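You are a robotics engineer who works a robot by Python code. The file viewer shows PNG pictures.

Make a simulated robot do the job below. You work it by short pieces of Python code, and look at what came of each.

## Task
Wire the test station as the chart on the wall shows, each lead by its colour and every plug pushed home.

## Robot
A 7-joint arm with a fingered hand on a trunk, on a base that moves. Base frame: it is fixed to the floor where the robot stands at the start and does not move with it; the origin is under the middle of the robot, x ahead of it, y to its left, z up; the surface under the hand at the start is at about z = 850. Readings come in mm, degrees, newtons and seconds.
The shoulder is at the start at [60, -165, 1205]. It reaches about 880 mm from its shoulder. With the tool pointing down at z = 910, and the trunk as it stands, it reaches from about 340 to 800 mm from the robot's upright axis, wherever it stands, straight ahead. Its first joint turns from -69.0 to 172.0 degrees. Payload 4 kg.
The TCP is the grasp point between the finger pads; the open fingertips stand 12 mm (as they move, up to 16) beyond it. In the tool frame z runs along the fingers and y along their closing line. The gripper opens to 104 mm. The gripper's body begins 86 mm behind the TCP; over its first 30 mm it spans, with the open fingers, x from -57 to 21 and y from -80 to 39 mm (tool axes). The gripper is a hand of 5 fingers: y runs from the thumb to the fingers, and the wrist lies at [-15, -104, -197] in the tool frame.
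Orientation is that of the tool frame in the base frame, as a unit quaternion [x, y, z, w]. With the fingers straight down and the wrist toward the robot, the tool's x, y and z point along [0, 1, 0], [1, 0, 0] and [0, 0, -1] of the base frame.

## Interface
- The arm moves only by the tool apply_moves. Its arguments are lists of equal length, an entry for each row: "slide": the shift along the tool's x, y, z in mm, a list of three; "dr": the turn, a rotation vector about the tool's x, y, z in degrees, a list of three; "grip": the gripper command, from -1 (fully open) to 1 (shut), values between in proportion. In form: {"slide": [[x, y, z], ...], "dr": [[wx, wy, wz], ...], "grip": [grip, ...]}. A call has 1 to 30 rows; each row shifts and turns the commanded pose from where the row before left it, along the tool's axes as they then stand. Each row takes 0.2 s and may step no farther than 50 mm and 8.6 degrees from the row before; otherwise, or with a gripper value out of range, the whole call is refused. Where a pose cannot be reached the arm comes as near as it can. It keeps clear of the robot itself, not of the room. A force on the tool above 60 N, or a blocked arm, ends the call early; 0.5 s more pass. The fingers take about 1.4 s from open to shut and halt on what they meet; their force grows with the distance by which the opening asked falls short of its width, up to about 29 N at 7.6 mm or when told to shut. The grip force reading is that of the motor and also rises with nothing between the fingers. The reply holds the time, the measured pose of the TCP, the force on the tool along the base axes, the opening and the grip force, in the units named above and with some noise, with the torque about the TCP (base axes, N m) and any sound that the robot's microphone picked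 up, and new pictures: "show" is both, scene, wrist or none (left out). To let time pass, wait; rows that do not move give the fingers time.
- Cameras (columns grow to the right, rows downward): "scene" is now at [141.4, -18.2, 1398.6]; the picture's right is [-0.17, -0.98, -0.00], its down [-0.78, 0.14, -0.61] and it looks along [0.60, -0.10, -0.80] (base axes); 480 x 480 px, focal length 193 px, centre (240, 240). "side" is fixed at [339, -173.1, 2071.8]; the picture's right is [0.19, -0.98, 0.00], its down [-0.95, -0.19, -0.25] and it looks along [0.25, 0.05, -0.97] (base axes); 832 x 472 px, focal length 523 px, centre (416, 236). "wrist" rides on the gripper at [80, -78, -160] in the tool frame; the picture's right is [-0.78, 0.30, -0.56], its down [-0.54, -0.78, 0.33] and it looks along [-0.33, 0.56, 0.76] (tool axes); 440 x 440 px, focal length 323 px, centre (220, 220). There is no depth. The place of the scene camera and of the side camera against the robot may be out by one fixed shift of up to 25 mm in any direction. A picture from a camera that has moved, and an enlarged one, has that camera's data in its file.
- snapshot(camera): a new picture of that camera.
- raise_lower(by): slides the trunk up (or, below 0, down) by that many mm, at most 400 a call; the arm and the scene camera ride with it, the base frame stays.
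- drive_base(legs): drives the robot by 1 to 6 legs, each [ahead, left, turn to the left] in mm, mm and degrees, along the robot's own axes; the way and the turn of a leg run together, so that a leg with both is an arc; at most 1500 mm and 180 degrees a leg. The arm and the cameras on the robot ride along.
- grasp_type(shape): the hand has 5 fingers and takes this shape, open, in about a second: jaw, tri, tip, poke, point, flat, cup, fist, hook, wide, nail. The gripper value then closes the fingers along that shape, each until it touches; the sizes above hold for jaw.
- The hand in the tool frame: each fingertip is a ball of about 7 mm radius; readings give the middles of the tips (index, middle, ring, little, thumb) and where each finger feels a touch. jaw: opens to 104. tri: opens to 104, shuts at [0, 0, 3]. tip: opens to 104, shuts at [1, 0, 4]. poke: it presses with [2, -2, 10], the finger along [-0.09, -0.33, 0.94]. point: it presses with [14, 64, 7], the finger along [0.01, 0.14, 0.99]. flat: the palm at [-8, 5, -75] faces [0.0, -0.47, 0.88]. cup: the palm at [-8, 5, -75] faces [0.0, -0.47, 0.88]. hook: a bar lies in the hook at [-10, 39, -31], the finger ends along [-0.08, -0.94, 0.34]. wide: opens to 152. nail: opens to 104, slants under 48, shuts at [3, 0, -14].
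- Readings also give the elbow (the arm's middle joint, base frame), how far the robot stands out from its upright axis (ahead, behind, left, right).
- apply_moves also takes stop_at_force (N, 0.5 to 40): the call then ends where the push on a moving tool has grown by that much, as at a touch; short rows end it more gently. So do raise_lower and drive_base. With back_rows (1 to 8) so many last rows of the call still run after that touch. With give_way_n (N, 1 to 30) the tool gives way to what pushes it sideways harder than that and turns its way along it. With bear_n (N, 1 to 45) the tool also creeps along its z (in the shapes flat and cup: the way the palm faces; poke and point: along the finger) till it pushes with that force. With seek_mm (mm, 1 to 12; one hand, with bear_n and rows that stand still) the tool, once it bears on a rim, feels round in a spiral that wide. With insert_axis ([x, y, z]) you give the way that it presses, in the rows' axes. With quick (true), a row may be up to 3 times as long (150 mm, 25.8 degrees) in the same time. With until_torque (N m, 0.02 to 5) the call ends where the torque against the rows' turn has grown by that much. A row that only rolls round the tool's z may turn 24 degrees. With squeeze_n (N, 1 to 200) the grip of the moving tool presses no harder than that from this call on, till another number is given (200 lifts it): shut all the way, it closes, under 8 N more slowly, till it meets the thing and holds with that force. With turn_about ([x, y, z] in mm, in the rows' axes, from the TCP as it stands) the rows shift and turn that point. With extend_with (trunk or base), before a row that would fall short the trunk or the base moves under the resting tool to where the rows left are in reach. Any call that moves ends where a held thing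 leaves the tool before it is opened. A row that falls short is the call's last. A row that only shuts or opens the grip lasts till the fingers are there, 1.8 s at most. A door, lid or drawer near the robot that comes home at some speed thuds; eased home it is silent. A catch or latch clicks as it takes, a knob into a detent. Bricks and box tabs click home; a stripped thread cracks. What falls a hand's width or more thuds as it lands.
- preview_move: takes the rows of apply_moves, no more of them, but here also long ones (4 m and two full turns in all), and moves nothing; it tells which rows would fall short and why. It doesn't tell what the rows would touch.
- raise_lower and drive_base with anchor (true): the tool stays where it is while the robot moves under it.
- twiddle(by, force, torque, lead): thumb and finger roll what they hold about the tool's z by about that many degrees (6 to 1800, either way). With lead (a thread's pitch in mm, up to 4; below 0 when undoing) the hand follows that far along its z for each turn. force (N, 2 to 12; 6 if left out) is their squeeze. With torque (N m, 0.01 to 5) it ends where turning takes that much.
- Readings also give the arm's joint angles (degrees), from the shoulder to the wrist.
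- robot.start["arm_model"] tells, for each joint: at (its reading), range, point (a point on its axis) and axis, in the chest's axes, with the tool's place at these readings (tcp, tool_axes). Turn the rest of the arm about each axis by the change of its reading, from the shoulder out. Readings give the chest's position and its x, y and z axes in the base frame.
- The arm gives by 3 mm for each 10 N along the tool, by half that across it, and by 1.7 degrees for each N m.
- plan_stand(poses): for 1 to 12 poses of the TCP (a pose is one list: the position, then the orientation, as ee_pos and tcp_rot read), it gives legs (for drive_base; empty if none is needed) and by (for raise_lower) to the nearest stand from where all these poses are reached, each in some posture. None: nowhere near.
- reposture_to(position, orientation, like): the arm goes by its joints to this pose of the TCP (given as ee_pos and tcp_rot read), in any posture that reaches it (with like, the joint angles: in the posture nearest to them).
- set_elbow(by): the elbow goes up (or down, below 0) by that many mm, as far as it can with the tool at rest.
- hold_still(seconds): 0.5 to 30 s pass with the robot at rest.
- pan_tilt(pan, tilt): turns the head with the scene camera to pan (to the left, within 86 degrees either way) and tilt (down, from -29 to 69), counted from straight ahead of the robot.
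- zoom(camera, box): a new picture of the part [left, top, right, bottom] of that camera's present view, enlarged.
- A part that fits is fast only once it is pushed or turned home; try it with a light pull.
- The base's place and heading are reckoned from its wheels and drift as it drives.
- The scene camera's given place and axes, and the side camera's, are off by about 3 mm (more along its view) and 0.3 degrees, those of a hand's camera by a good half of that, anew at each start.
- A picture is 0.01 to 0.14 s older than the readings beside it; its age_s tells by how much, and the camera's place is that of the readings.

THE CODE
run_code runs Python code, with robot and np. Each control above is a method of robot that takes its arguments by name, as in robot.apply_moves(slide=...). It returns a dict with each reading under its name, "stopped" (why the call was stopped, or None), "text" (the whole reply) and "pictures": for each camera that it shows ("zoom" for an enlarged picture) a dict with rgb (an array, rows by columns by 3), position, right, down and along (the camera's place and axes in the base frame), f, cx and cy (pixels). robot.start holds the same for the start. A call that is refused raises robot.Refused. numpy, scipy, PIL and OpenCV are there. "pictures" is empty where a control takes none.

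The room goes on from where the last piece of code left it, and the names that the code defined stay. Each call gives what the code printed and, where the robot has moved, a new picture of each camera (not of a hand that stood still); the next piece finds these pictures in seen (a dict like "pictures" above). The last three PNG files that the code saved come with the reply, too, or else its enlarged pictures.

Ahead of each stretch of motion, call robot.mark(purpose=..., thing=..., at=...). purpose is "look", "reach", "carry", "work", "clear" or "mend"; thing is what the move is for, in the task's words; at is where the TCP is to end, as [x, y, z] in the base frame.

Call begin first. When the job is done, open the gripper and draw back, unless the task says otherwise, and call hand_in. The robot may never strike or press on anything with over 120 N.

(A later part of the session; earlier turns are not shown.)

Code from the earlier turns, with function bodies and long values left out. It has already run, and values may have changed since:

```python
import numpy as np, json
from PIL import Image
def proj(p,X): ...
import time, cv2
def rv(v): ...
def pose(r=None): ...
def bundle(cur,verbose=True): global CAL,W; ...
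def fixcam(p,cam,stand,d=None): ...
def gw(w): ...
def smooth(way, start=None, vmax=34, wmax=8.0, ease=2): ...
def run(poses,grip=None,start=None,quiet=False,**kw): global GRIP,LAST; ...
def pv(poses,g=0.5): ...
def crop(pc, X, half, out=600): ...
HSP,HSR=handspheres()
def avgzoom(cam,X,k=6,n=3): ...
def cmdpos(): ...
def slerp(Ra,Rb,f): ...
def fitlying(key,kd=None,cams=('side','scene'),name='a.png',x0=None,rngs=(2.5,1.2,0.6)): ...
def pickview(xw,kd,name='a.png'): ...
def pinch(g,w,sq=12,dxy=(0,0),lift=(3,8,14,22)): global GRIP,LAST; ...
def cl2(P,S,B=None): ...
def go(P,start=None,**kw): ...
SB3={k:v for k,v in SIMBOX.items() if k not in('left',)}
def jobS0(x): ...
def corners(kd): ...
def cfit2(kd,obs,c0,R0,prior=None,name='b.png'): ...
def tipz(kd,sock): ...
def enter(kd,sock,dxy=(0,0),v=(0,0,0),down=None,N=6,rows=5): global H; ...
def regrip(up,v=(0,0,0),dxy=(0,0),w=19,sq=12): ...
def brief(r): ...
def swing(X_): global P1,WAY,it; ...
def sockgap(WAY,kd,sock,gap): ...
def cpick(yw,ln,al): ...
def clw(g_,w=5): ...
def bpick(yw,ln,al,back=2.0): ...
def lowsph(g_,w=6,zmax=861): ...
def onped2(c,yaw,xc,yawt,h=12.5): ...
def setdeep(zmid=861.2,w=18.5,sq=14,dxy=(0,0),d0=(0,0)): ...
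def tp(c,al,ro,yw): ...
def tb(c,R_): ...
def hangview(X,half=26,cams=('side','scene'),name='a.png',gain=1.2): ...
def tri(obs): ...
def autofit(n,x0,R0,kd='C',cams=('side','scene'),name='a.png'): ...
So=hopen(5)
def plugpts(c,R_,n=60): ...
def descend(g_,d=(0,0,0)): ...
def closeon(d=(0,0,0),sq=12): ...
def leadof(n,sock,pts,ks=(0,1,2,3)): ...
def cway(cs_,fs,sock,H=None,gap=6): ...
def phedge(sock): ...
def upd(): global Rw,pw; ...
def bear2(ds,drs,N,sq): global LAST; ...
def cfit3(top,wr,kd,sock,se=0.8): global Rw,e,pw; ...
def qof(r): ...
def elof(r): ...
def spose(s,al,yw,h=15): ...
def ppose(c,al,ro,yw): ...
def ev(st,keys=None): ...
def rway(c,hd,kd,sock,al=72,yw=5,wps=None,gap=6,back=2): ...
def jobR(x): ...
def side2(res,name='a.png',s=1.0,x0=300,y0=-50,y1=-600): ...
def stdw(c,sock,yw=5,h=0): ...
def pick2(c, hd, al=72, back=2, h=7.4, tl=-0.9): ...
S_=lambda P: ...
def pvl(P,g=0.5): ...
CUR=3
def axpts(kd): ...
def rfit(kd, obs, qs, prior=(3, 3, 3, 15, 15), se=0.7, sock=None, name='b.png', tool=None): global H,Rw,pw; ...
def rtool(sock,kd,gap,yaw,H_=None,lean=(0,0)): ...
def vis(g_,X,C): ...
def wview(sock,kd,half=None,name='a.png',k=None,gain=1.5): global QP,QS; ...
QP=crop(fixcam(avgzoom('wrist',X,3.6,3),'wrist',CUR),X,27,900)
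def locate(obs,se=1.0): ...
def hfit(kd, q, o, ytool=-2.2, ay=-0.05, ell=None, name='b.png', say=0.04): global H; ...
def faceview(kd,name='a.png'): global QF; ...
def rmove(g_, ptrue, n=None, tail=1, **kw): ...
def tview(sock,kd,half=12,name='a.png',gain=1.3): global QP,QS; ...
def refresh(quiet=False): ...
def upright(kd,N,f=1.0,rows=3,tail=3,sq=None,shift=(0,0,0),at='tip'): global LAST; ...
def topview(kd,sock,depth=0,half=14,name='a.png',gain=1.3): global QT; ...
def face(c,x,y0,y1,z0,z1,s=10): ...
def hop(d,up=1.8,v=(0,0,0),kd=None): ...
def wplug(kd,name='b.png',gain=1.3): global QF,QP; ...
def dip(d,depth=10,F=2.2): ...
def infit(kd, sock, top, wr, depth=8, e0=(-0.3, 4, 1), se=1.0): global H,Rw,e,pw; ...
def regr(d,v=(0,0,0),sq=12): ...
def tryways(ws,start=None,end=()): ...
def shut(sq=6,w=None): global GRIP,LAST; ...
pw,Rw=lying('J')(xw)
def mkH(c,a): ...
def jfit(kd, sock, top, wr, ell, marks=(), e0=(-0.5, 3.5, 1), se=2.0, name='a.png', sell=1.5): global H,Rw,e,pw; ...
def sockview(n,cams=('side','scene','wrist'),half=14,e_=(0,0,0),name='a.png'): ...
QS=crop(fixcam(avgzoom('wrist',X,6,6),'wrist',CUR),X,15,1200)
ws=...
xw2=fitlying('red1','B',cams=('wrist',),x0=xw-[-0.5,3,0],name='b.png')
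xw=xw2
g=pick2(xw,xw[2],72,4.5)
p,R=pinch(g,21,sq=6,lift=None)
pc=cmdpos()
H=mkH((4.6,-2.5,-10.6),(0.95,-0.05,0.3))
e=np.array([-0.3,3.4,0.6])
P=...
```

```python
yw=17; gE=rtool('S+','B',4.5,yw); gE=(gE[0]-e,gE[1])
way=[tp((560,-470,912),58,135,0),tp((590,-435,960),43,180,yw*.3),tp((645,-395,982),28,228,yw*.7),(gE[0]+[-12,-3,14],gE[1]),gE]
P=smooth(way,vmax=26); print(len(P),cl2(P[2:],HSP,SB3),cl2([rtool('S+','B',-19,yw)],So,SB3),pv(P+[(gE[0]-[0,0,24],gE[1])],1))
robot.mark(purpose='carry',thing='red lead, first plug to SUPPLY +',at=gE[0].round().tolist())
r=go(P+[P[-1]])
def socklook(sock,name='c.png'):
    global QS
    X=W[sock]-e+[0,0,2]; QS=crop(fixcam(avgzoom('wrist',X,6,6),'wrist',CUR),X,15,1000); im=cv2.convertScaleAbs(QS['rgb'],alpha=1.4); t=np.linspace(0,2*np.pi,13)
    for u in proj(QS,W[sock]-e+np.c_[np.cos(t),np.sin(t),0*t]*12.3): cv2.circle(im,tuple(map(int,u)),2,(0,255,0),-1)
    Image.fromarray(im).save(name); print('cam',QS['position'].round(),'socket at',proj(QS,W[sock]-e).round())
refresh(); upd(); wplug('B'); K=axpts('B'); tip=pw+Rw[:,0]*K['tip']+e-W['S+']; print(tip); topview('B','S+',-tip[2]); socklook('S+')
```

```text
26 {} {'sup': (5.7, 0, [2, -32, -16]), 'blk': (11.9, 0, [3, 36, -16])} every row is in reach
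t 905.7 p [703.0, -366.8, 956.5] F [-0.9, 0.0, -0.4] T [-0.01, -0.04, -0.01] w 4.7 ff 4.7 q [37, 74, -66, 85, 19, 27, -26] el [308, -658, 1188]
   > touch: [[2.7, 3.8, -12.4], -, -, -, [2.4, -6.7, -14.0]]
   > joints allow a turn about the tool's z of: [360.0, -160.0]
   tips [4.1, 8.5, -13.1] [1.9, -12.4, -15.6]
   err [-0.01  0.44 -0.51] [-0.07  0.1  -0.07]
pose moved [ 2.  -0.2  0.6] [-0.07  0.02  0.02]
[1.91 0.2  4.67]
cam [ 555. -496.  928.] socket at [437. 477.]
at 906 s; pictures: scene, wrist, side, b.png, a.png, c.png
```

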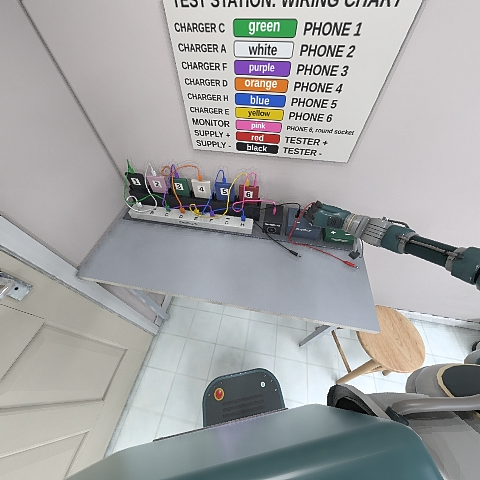

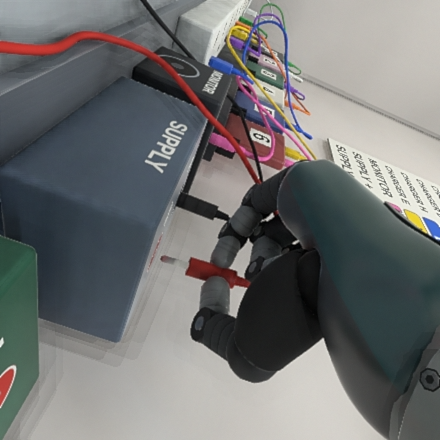

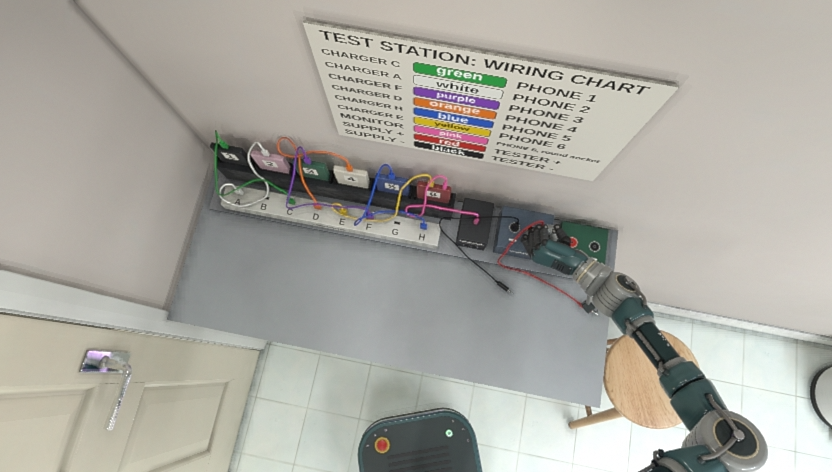

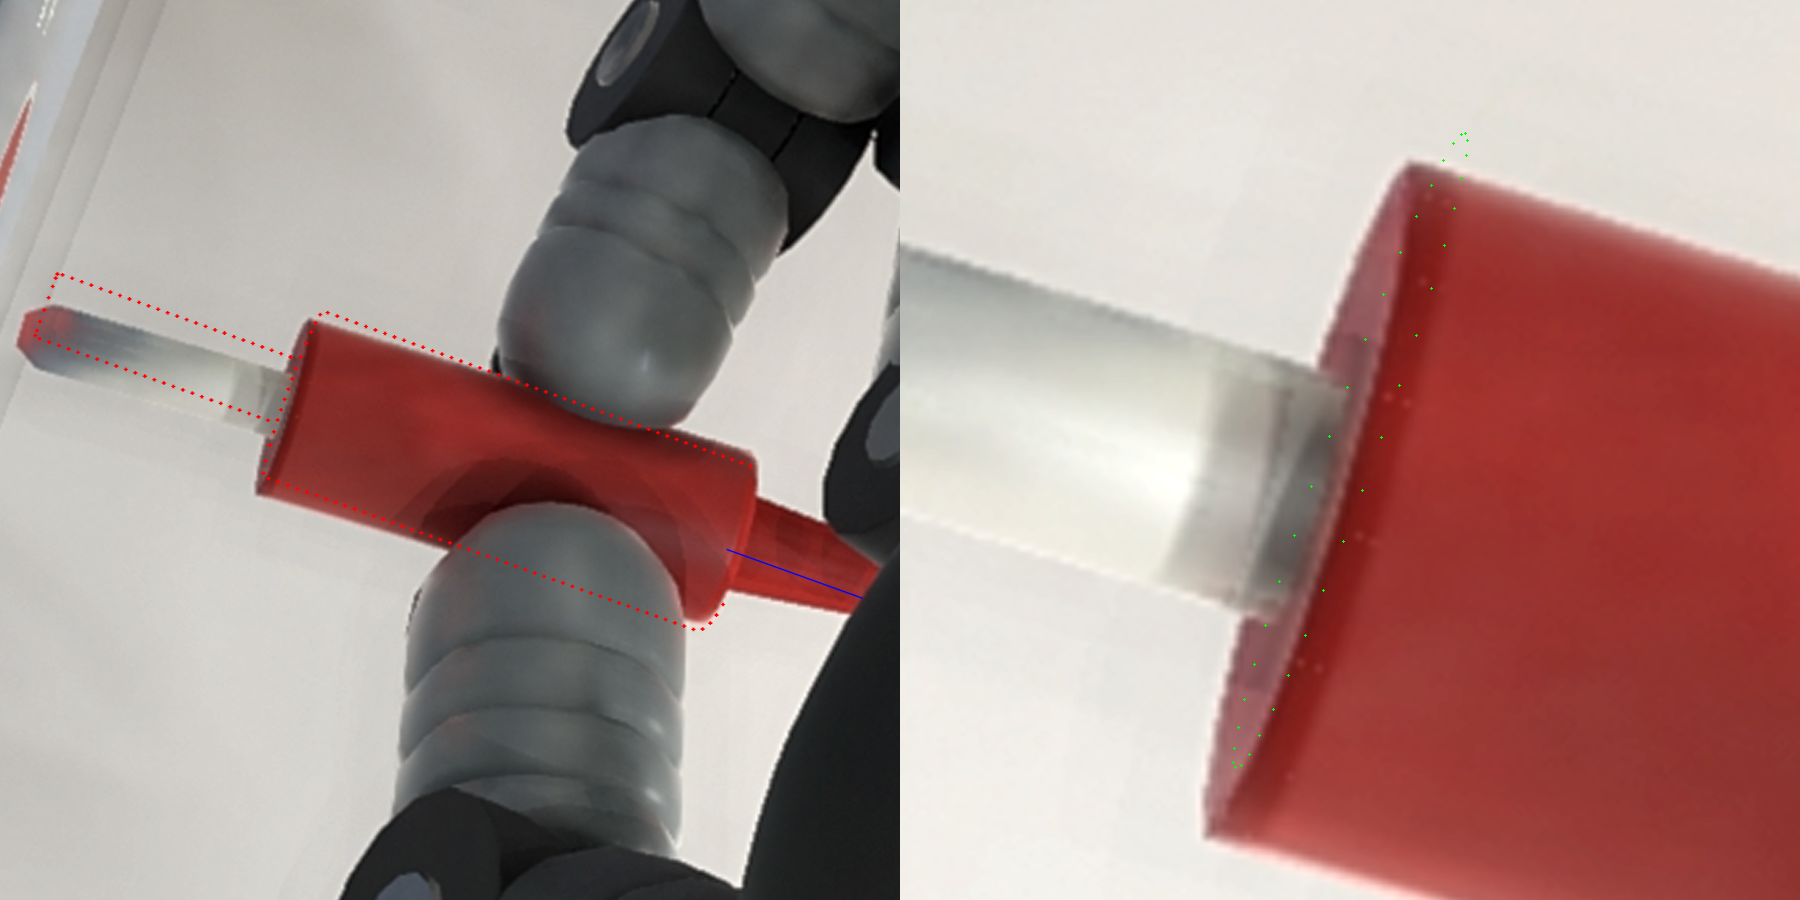

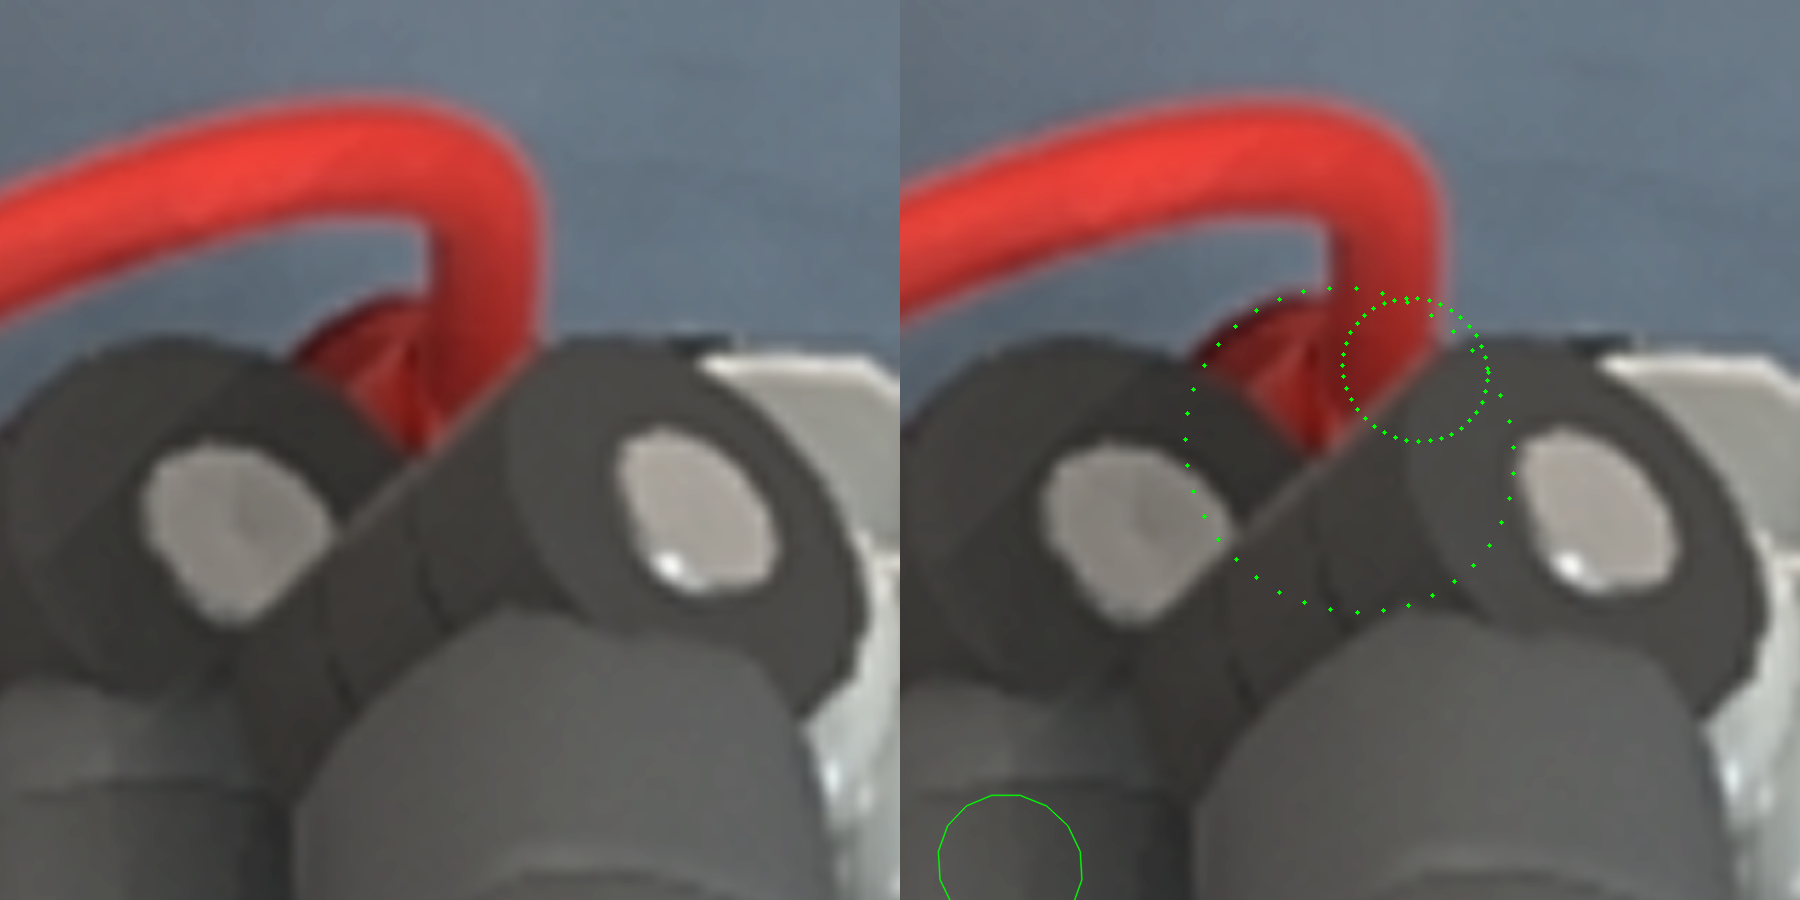

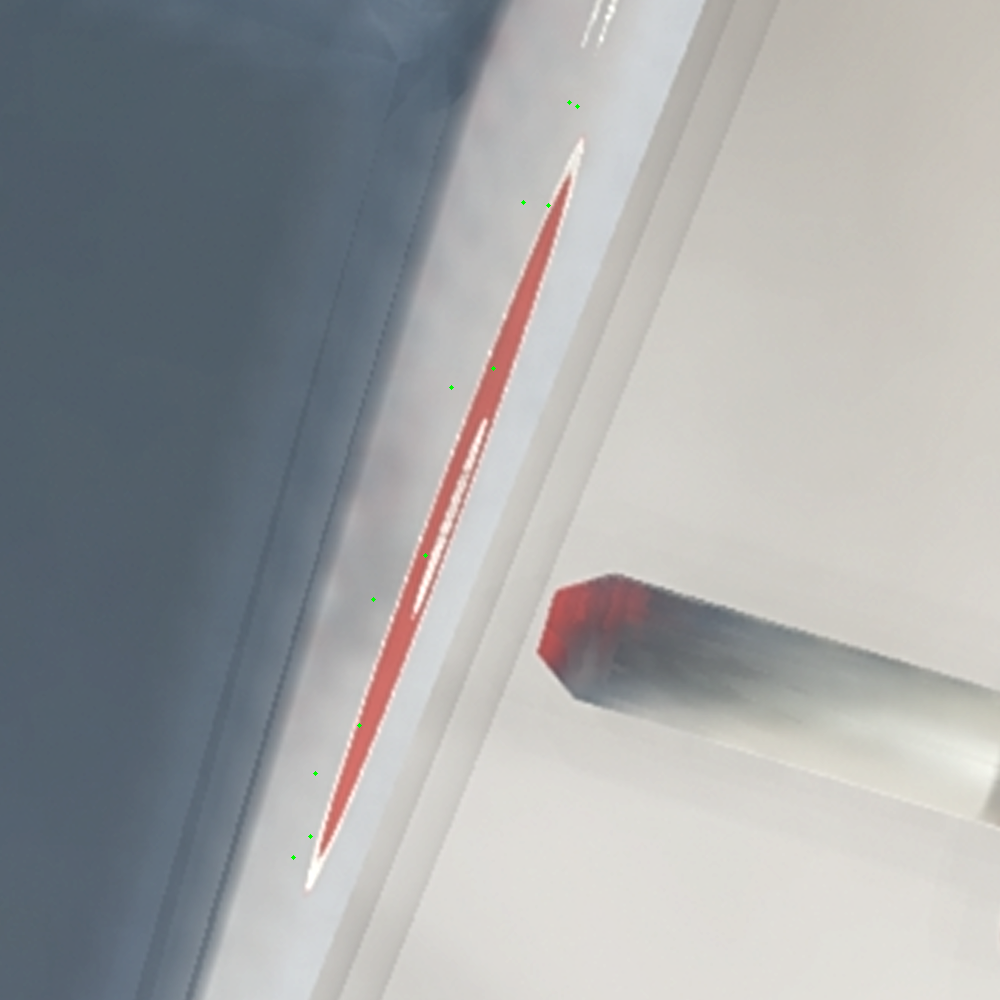

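```python
print(QP['position'],QS['position'])
tip=jfit('B','S+',dict(rear=(419,460)),dict(tip=(20,333),front=(283,407),rear=(727,540)),5.5,[(QS,W['S+'],(450,518))],e0=e.copy(),se=1.5); print(pose()[0],cmdpos())
```

```text
[ 554.9  -496.11  927.6 ] [ 554.9  -496.11  927.6 ]
tip-sock [ 1.04 -1.84  3.7 ] lean [ 1.4 -3.4] e [-1.5  3.7 -0.2] in tool [  6.12  -3.22 -10.64] [ 0.94 -0.12  0.32] res [ 0.2 -0.2 -0.7 -0.5  0.5  0.7  0.1 -0.6 -0.   0.3 -0.8  0.2 -0.5 -0.2]
[ 704.99 -366.96  957.14] [ 703.32 -368.82  956.96]
at 906 s; pictures: scene, wrist, side
```

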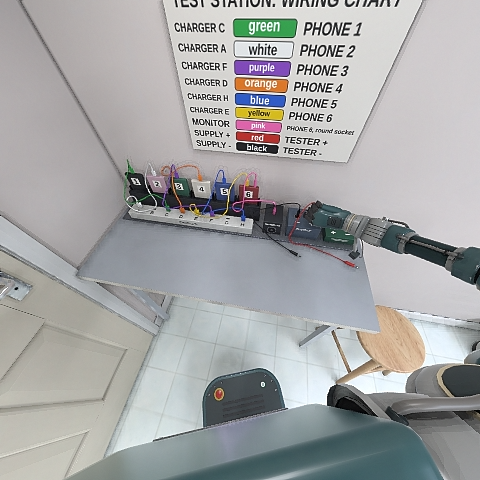

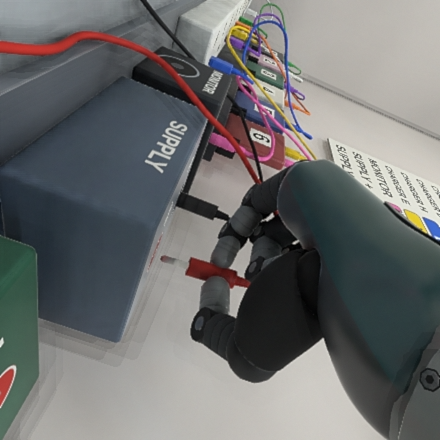

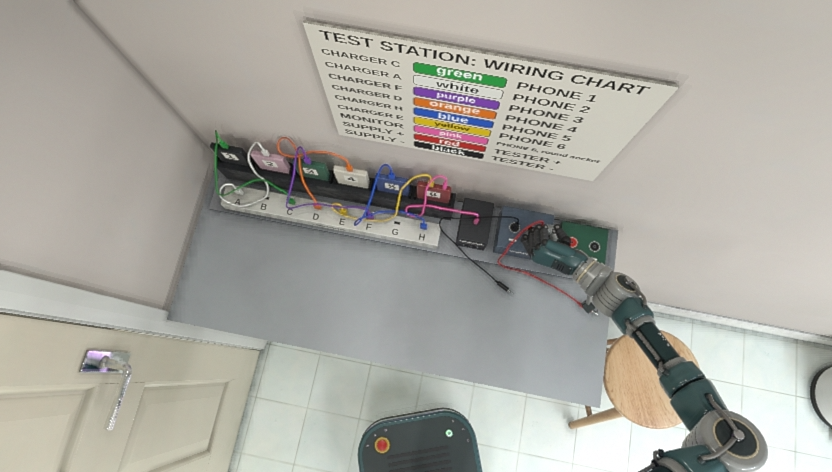

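```python
def dip2(kd,tip,depth=9,F=2.2,up=0):
    # right the plug about its tip, centre it, and go down till the pin meets the socket's spring
    p,R=pose(); u=Rw[:,0]; v=np.cross(u,[0,0,-1.]); Rn=rv(v)@R; tt=R@(H[0]+H[1][:,0]*axpts(kd)['tip']); d=np.r_[-tip[:2],0]+tt-rv(v)@tt
    P=[(p+d*f+[0,0,up*min(1,f*2)],slerp(R,Rn,f)) for f in (0.5,1,1)]+[(p+d-[0,0,h],Rn) for h in np.arange(1.5-up,tip[2]+depth+.1,1.5)]
    r=run(P,start=(p,R),stop_at_force=F); refresh(True); upd(); return r
robot.mark(purpose='work',thing='red plug into SUPPLY +',at=[703,-367,935])
r=dip2('B',tip,depth=11)
tip=pw+Rw[:,0]*K['tip']+e-W['S+']; print('tip-sock',tip,'lean',np.degrees(Rw[:2,0]))
wplug('B'); topview('B','S+',-tip[2])
```

```text
t 908.5 p [703.6, -368.7, 947.1] F [-0.2, -0.4, 0.4] T [-0.01, -0.03, 0.01] w 4.6 ff 5.7 q [36, 72, -66, 83, 21, 31, -26] el [313, -652, 1176]
   > touch: [[2.3, 3.0, -12.2], -, -, -, [3.7, -6.5, -13.7]]
   > joints allow a turn about the tool's z of: [360.0, -160.0]
   > stopped in row 11: the force on the tool changed by as much as was asked; the commanded pose now lies on the row's line, as far along as the tool got
   tips [4.1, 8.5, -13.1] [3.3, -11.8, -14.5]
   err [-1.16 -1.6   3.27] [-0.16  0.01  0.06]
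tip-sock [-0.67 -1.38 -6.07] lean [ 0.13 -0.19]
at 908 s; pictures: scene, wrist, side, b.png, a.png
```

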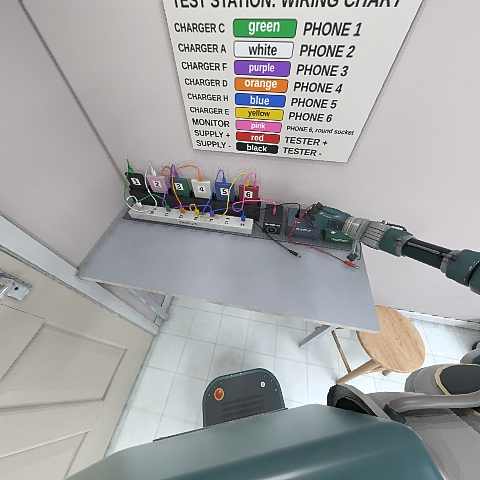

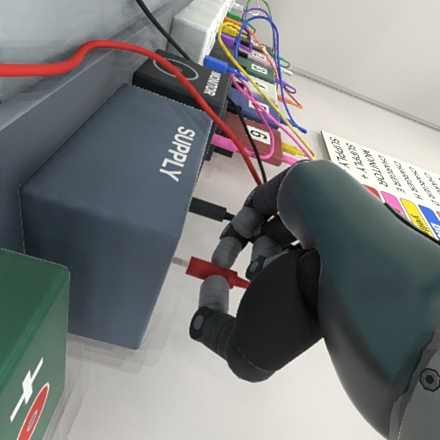

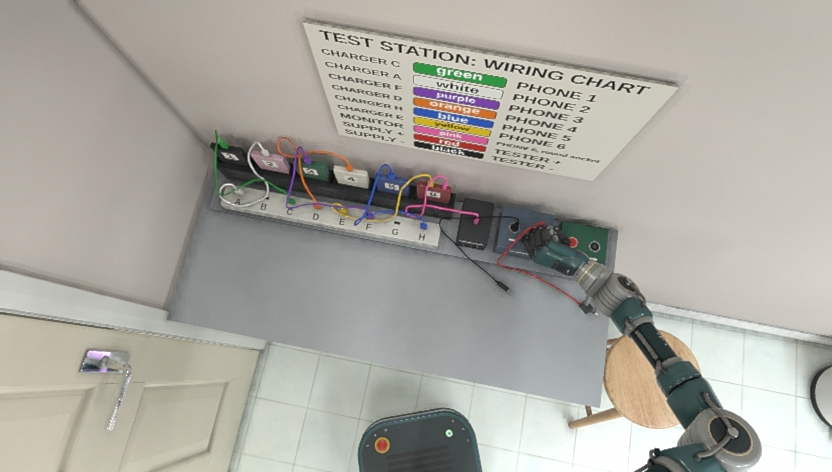

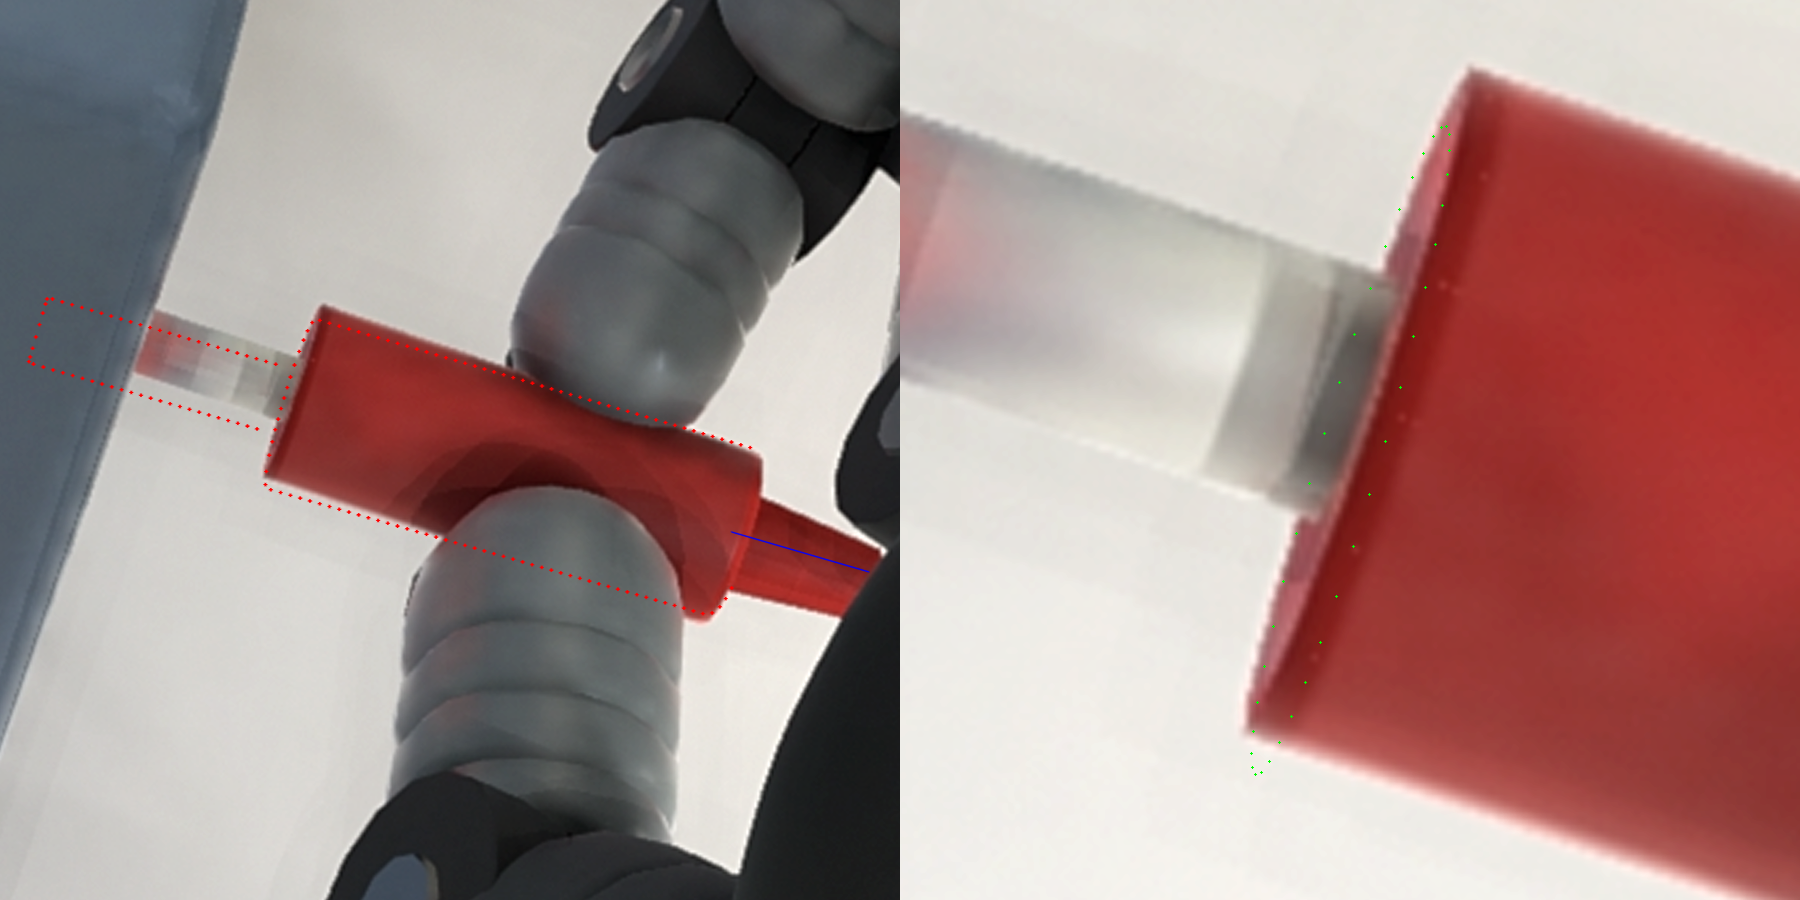

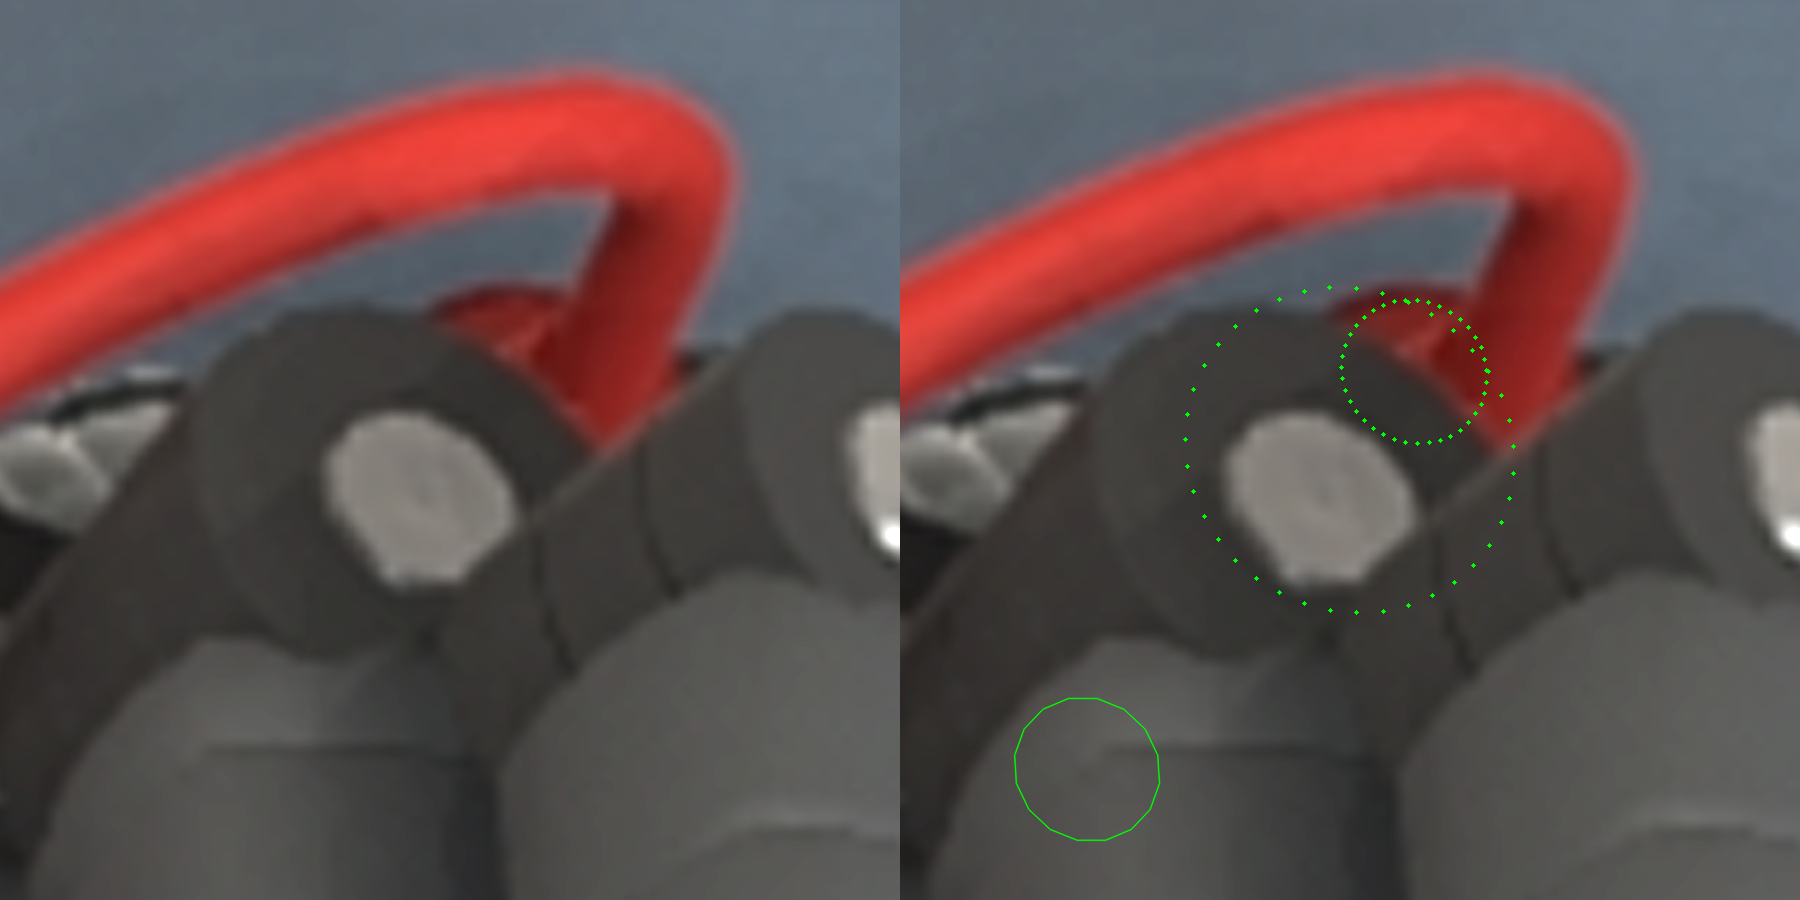

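```python
p0=pose()[0]
r=bear2([(-0.2,0.8,0),(-0.15,0.7,0)]+[(0,0,0)]*5,[(0,0,0)]*7,7,15); refresh(); upd(); print(pose()[0]-p0)
tip=pw+Rw[:,0]*K['tip']+e-W['S+']; print('tip-sock',tip)
wplug('B'); topview('B','S+',-tip[2]-1)
```

```text
t 910.1 p [702.6, -365.4, 942.7] F [0.8, 1.2, 3.6] T [-0.01, 0.02, 0.0] w 3.6 ff 15.0 q [35, 71, -66, 82, 22, 31, -27] el [313, -650, 1173]
   > mean force: [0.7, -0.23, 3.31]
   > touch: [[7.1, 3.0, -9.4], -, -, -, [2.9, -6.9, -10.8]]
   > joints allow a turn about the tool's z of: [360.0, -60.0]
   tips [6.2, 8.4, -12.5] [0.8, -12.1, -15.2]
went 4.866024432327322
pose moved [ 0.4  0.2 -1.5] [-0.03  0.04 -0.06]
[-1.03  3.15 -6.38]
tip-sock [ -1.69   1.89 -12.47]
at 910 s; pictures: scene, wrist, side, b.png, a.png
```

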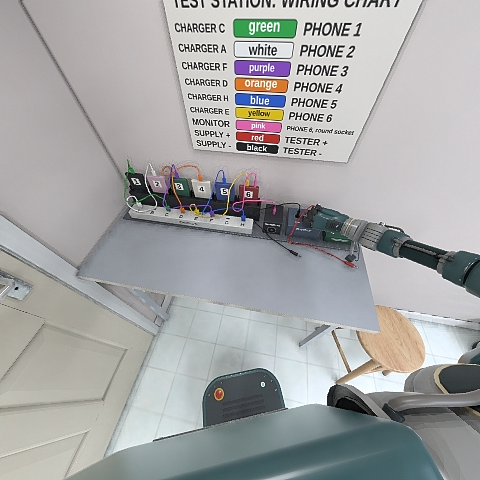

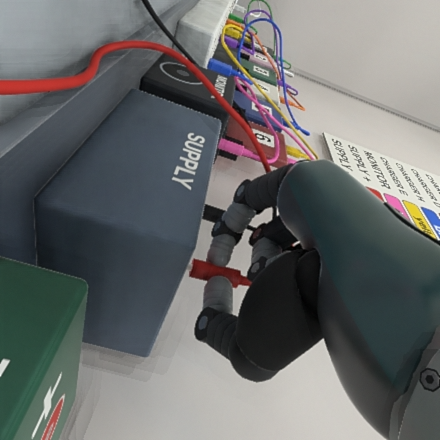

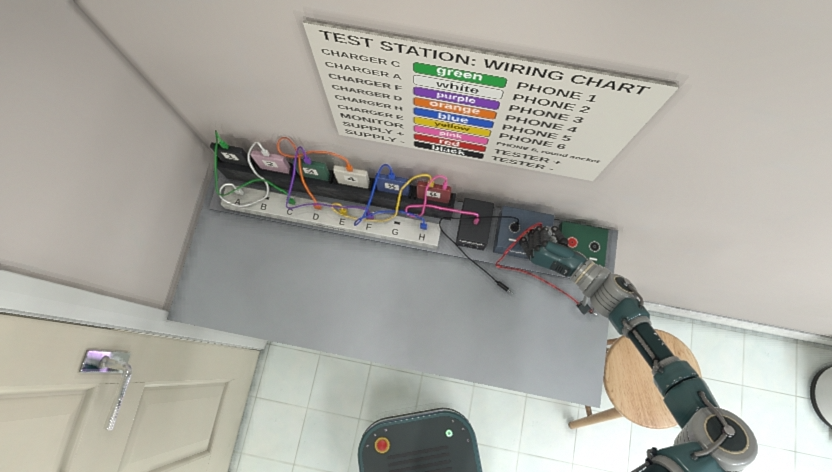

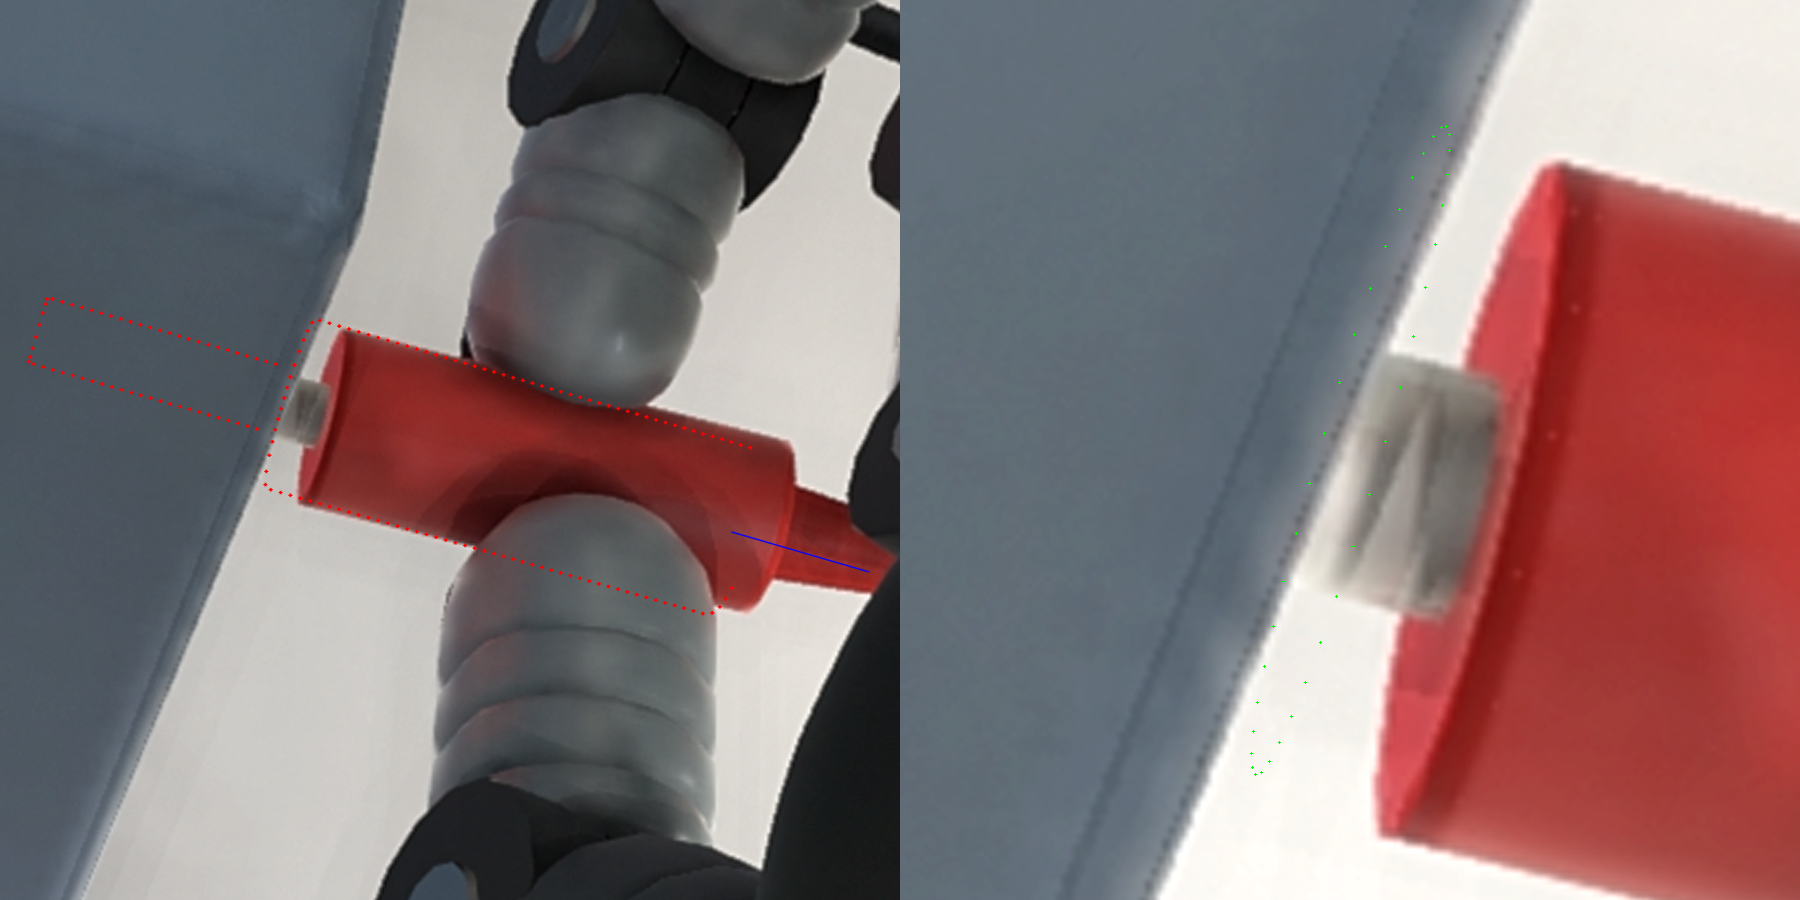

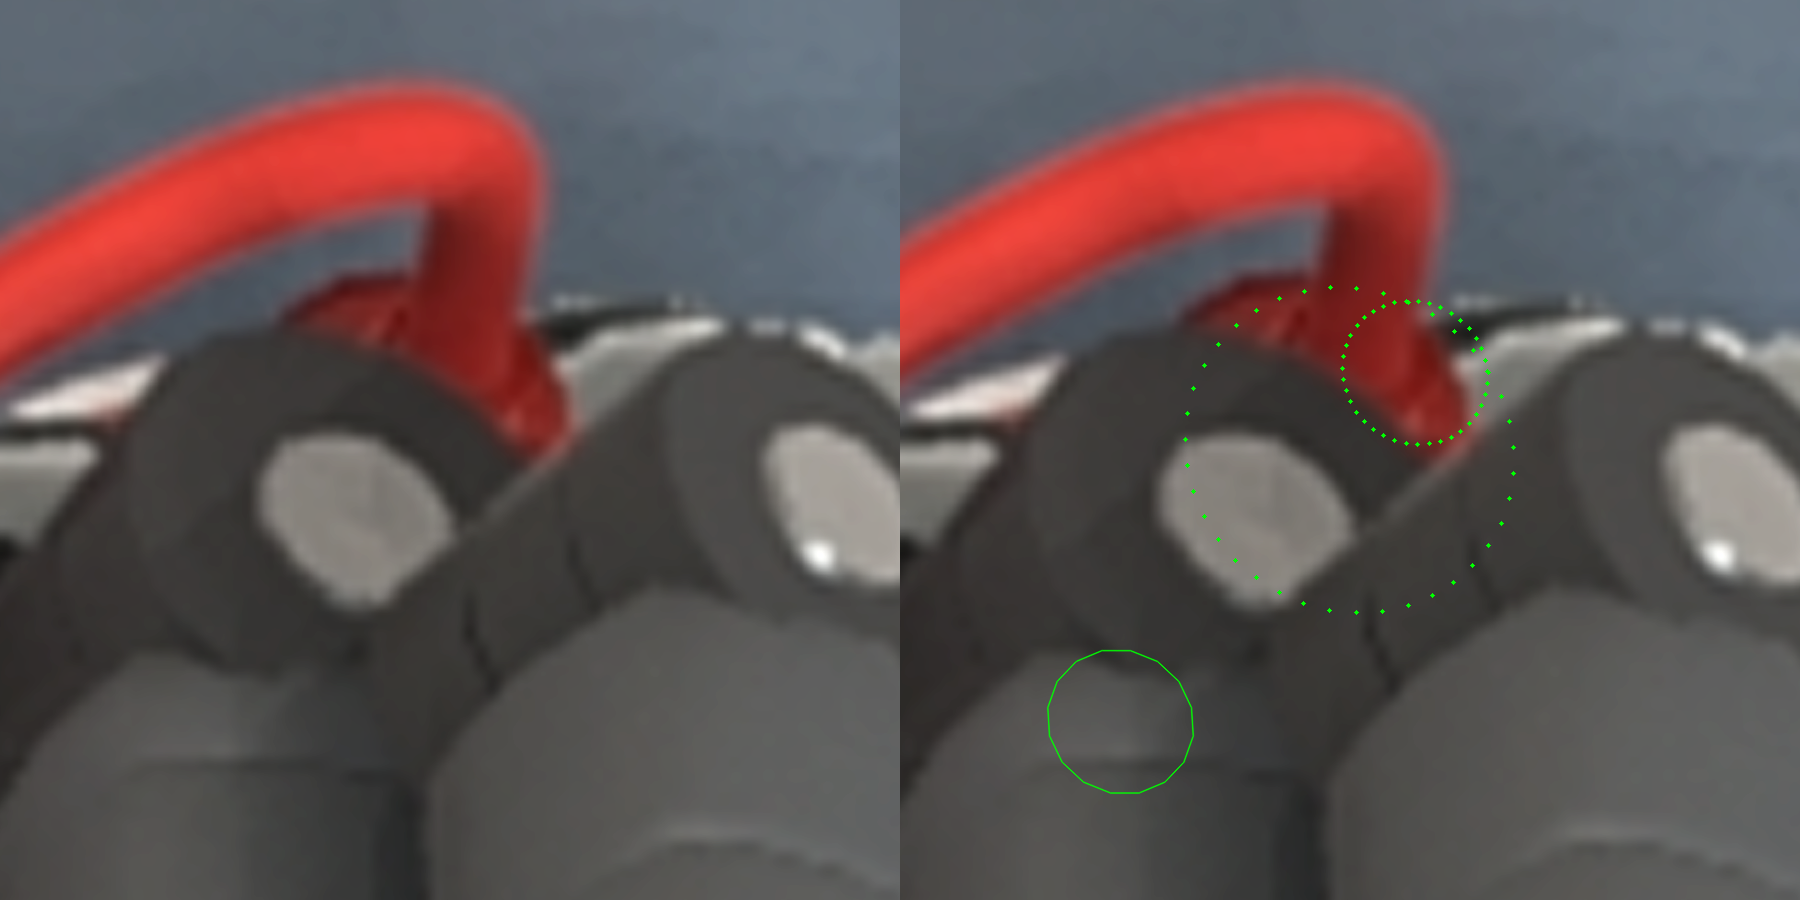

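```python
p0=pose()[0]
r=bear2([(0.05,-0.45,0),(0.05,-0.35,0)]+[(0,0,0)]*7,[(0,0,0)]*9,15,22); refresh(); upd(); print(pose()[0]-p0)
tip=pw+Rw[:,0]*K['tip']+e-W['S+']; print('tip-sock',tip)
wplug('B'); topview('B','S+',16.3)
```

```text
t 912.0 p [704.4, -367.7, 933.3] F [-0.1, -0.4, 13.8] T [-0.08, 0.14, 0.01] w 3.6 ff 22.4 q [34, 70, -65, 80, 21, 32, -28] el [314, -647, 1164]
   > mean force: [0.61, -0.99, 10.45]
   > touch: [[2.1, 3.5, -11.0], -, -, -, [3.5, -7.6, -10.7]]
   > joints allow a turn about the tool's z of: [230.0, -60.0]
   > heard: snap
   tips [3.5, 8.0, -13.7] [-0.4, -11.4, -14.2]
went 7.889760563138793
pose moved [-1.7  0.2 -0.1] [-0.04 -0.08  0.05]
[-0.23 -2.28 -7.97]
tip-sock [ -1.69  -0.38 -20.52]
at 912 s; pictures: scene, wrist, side, b.png, a.png
```

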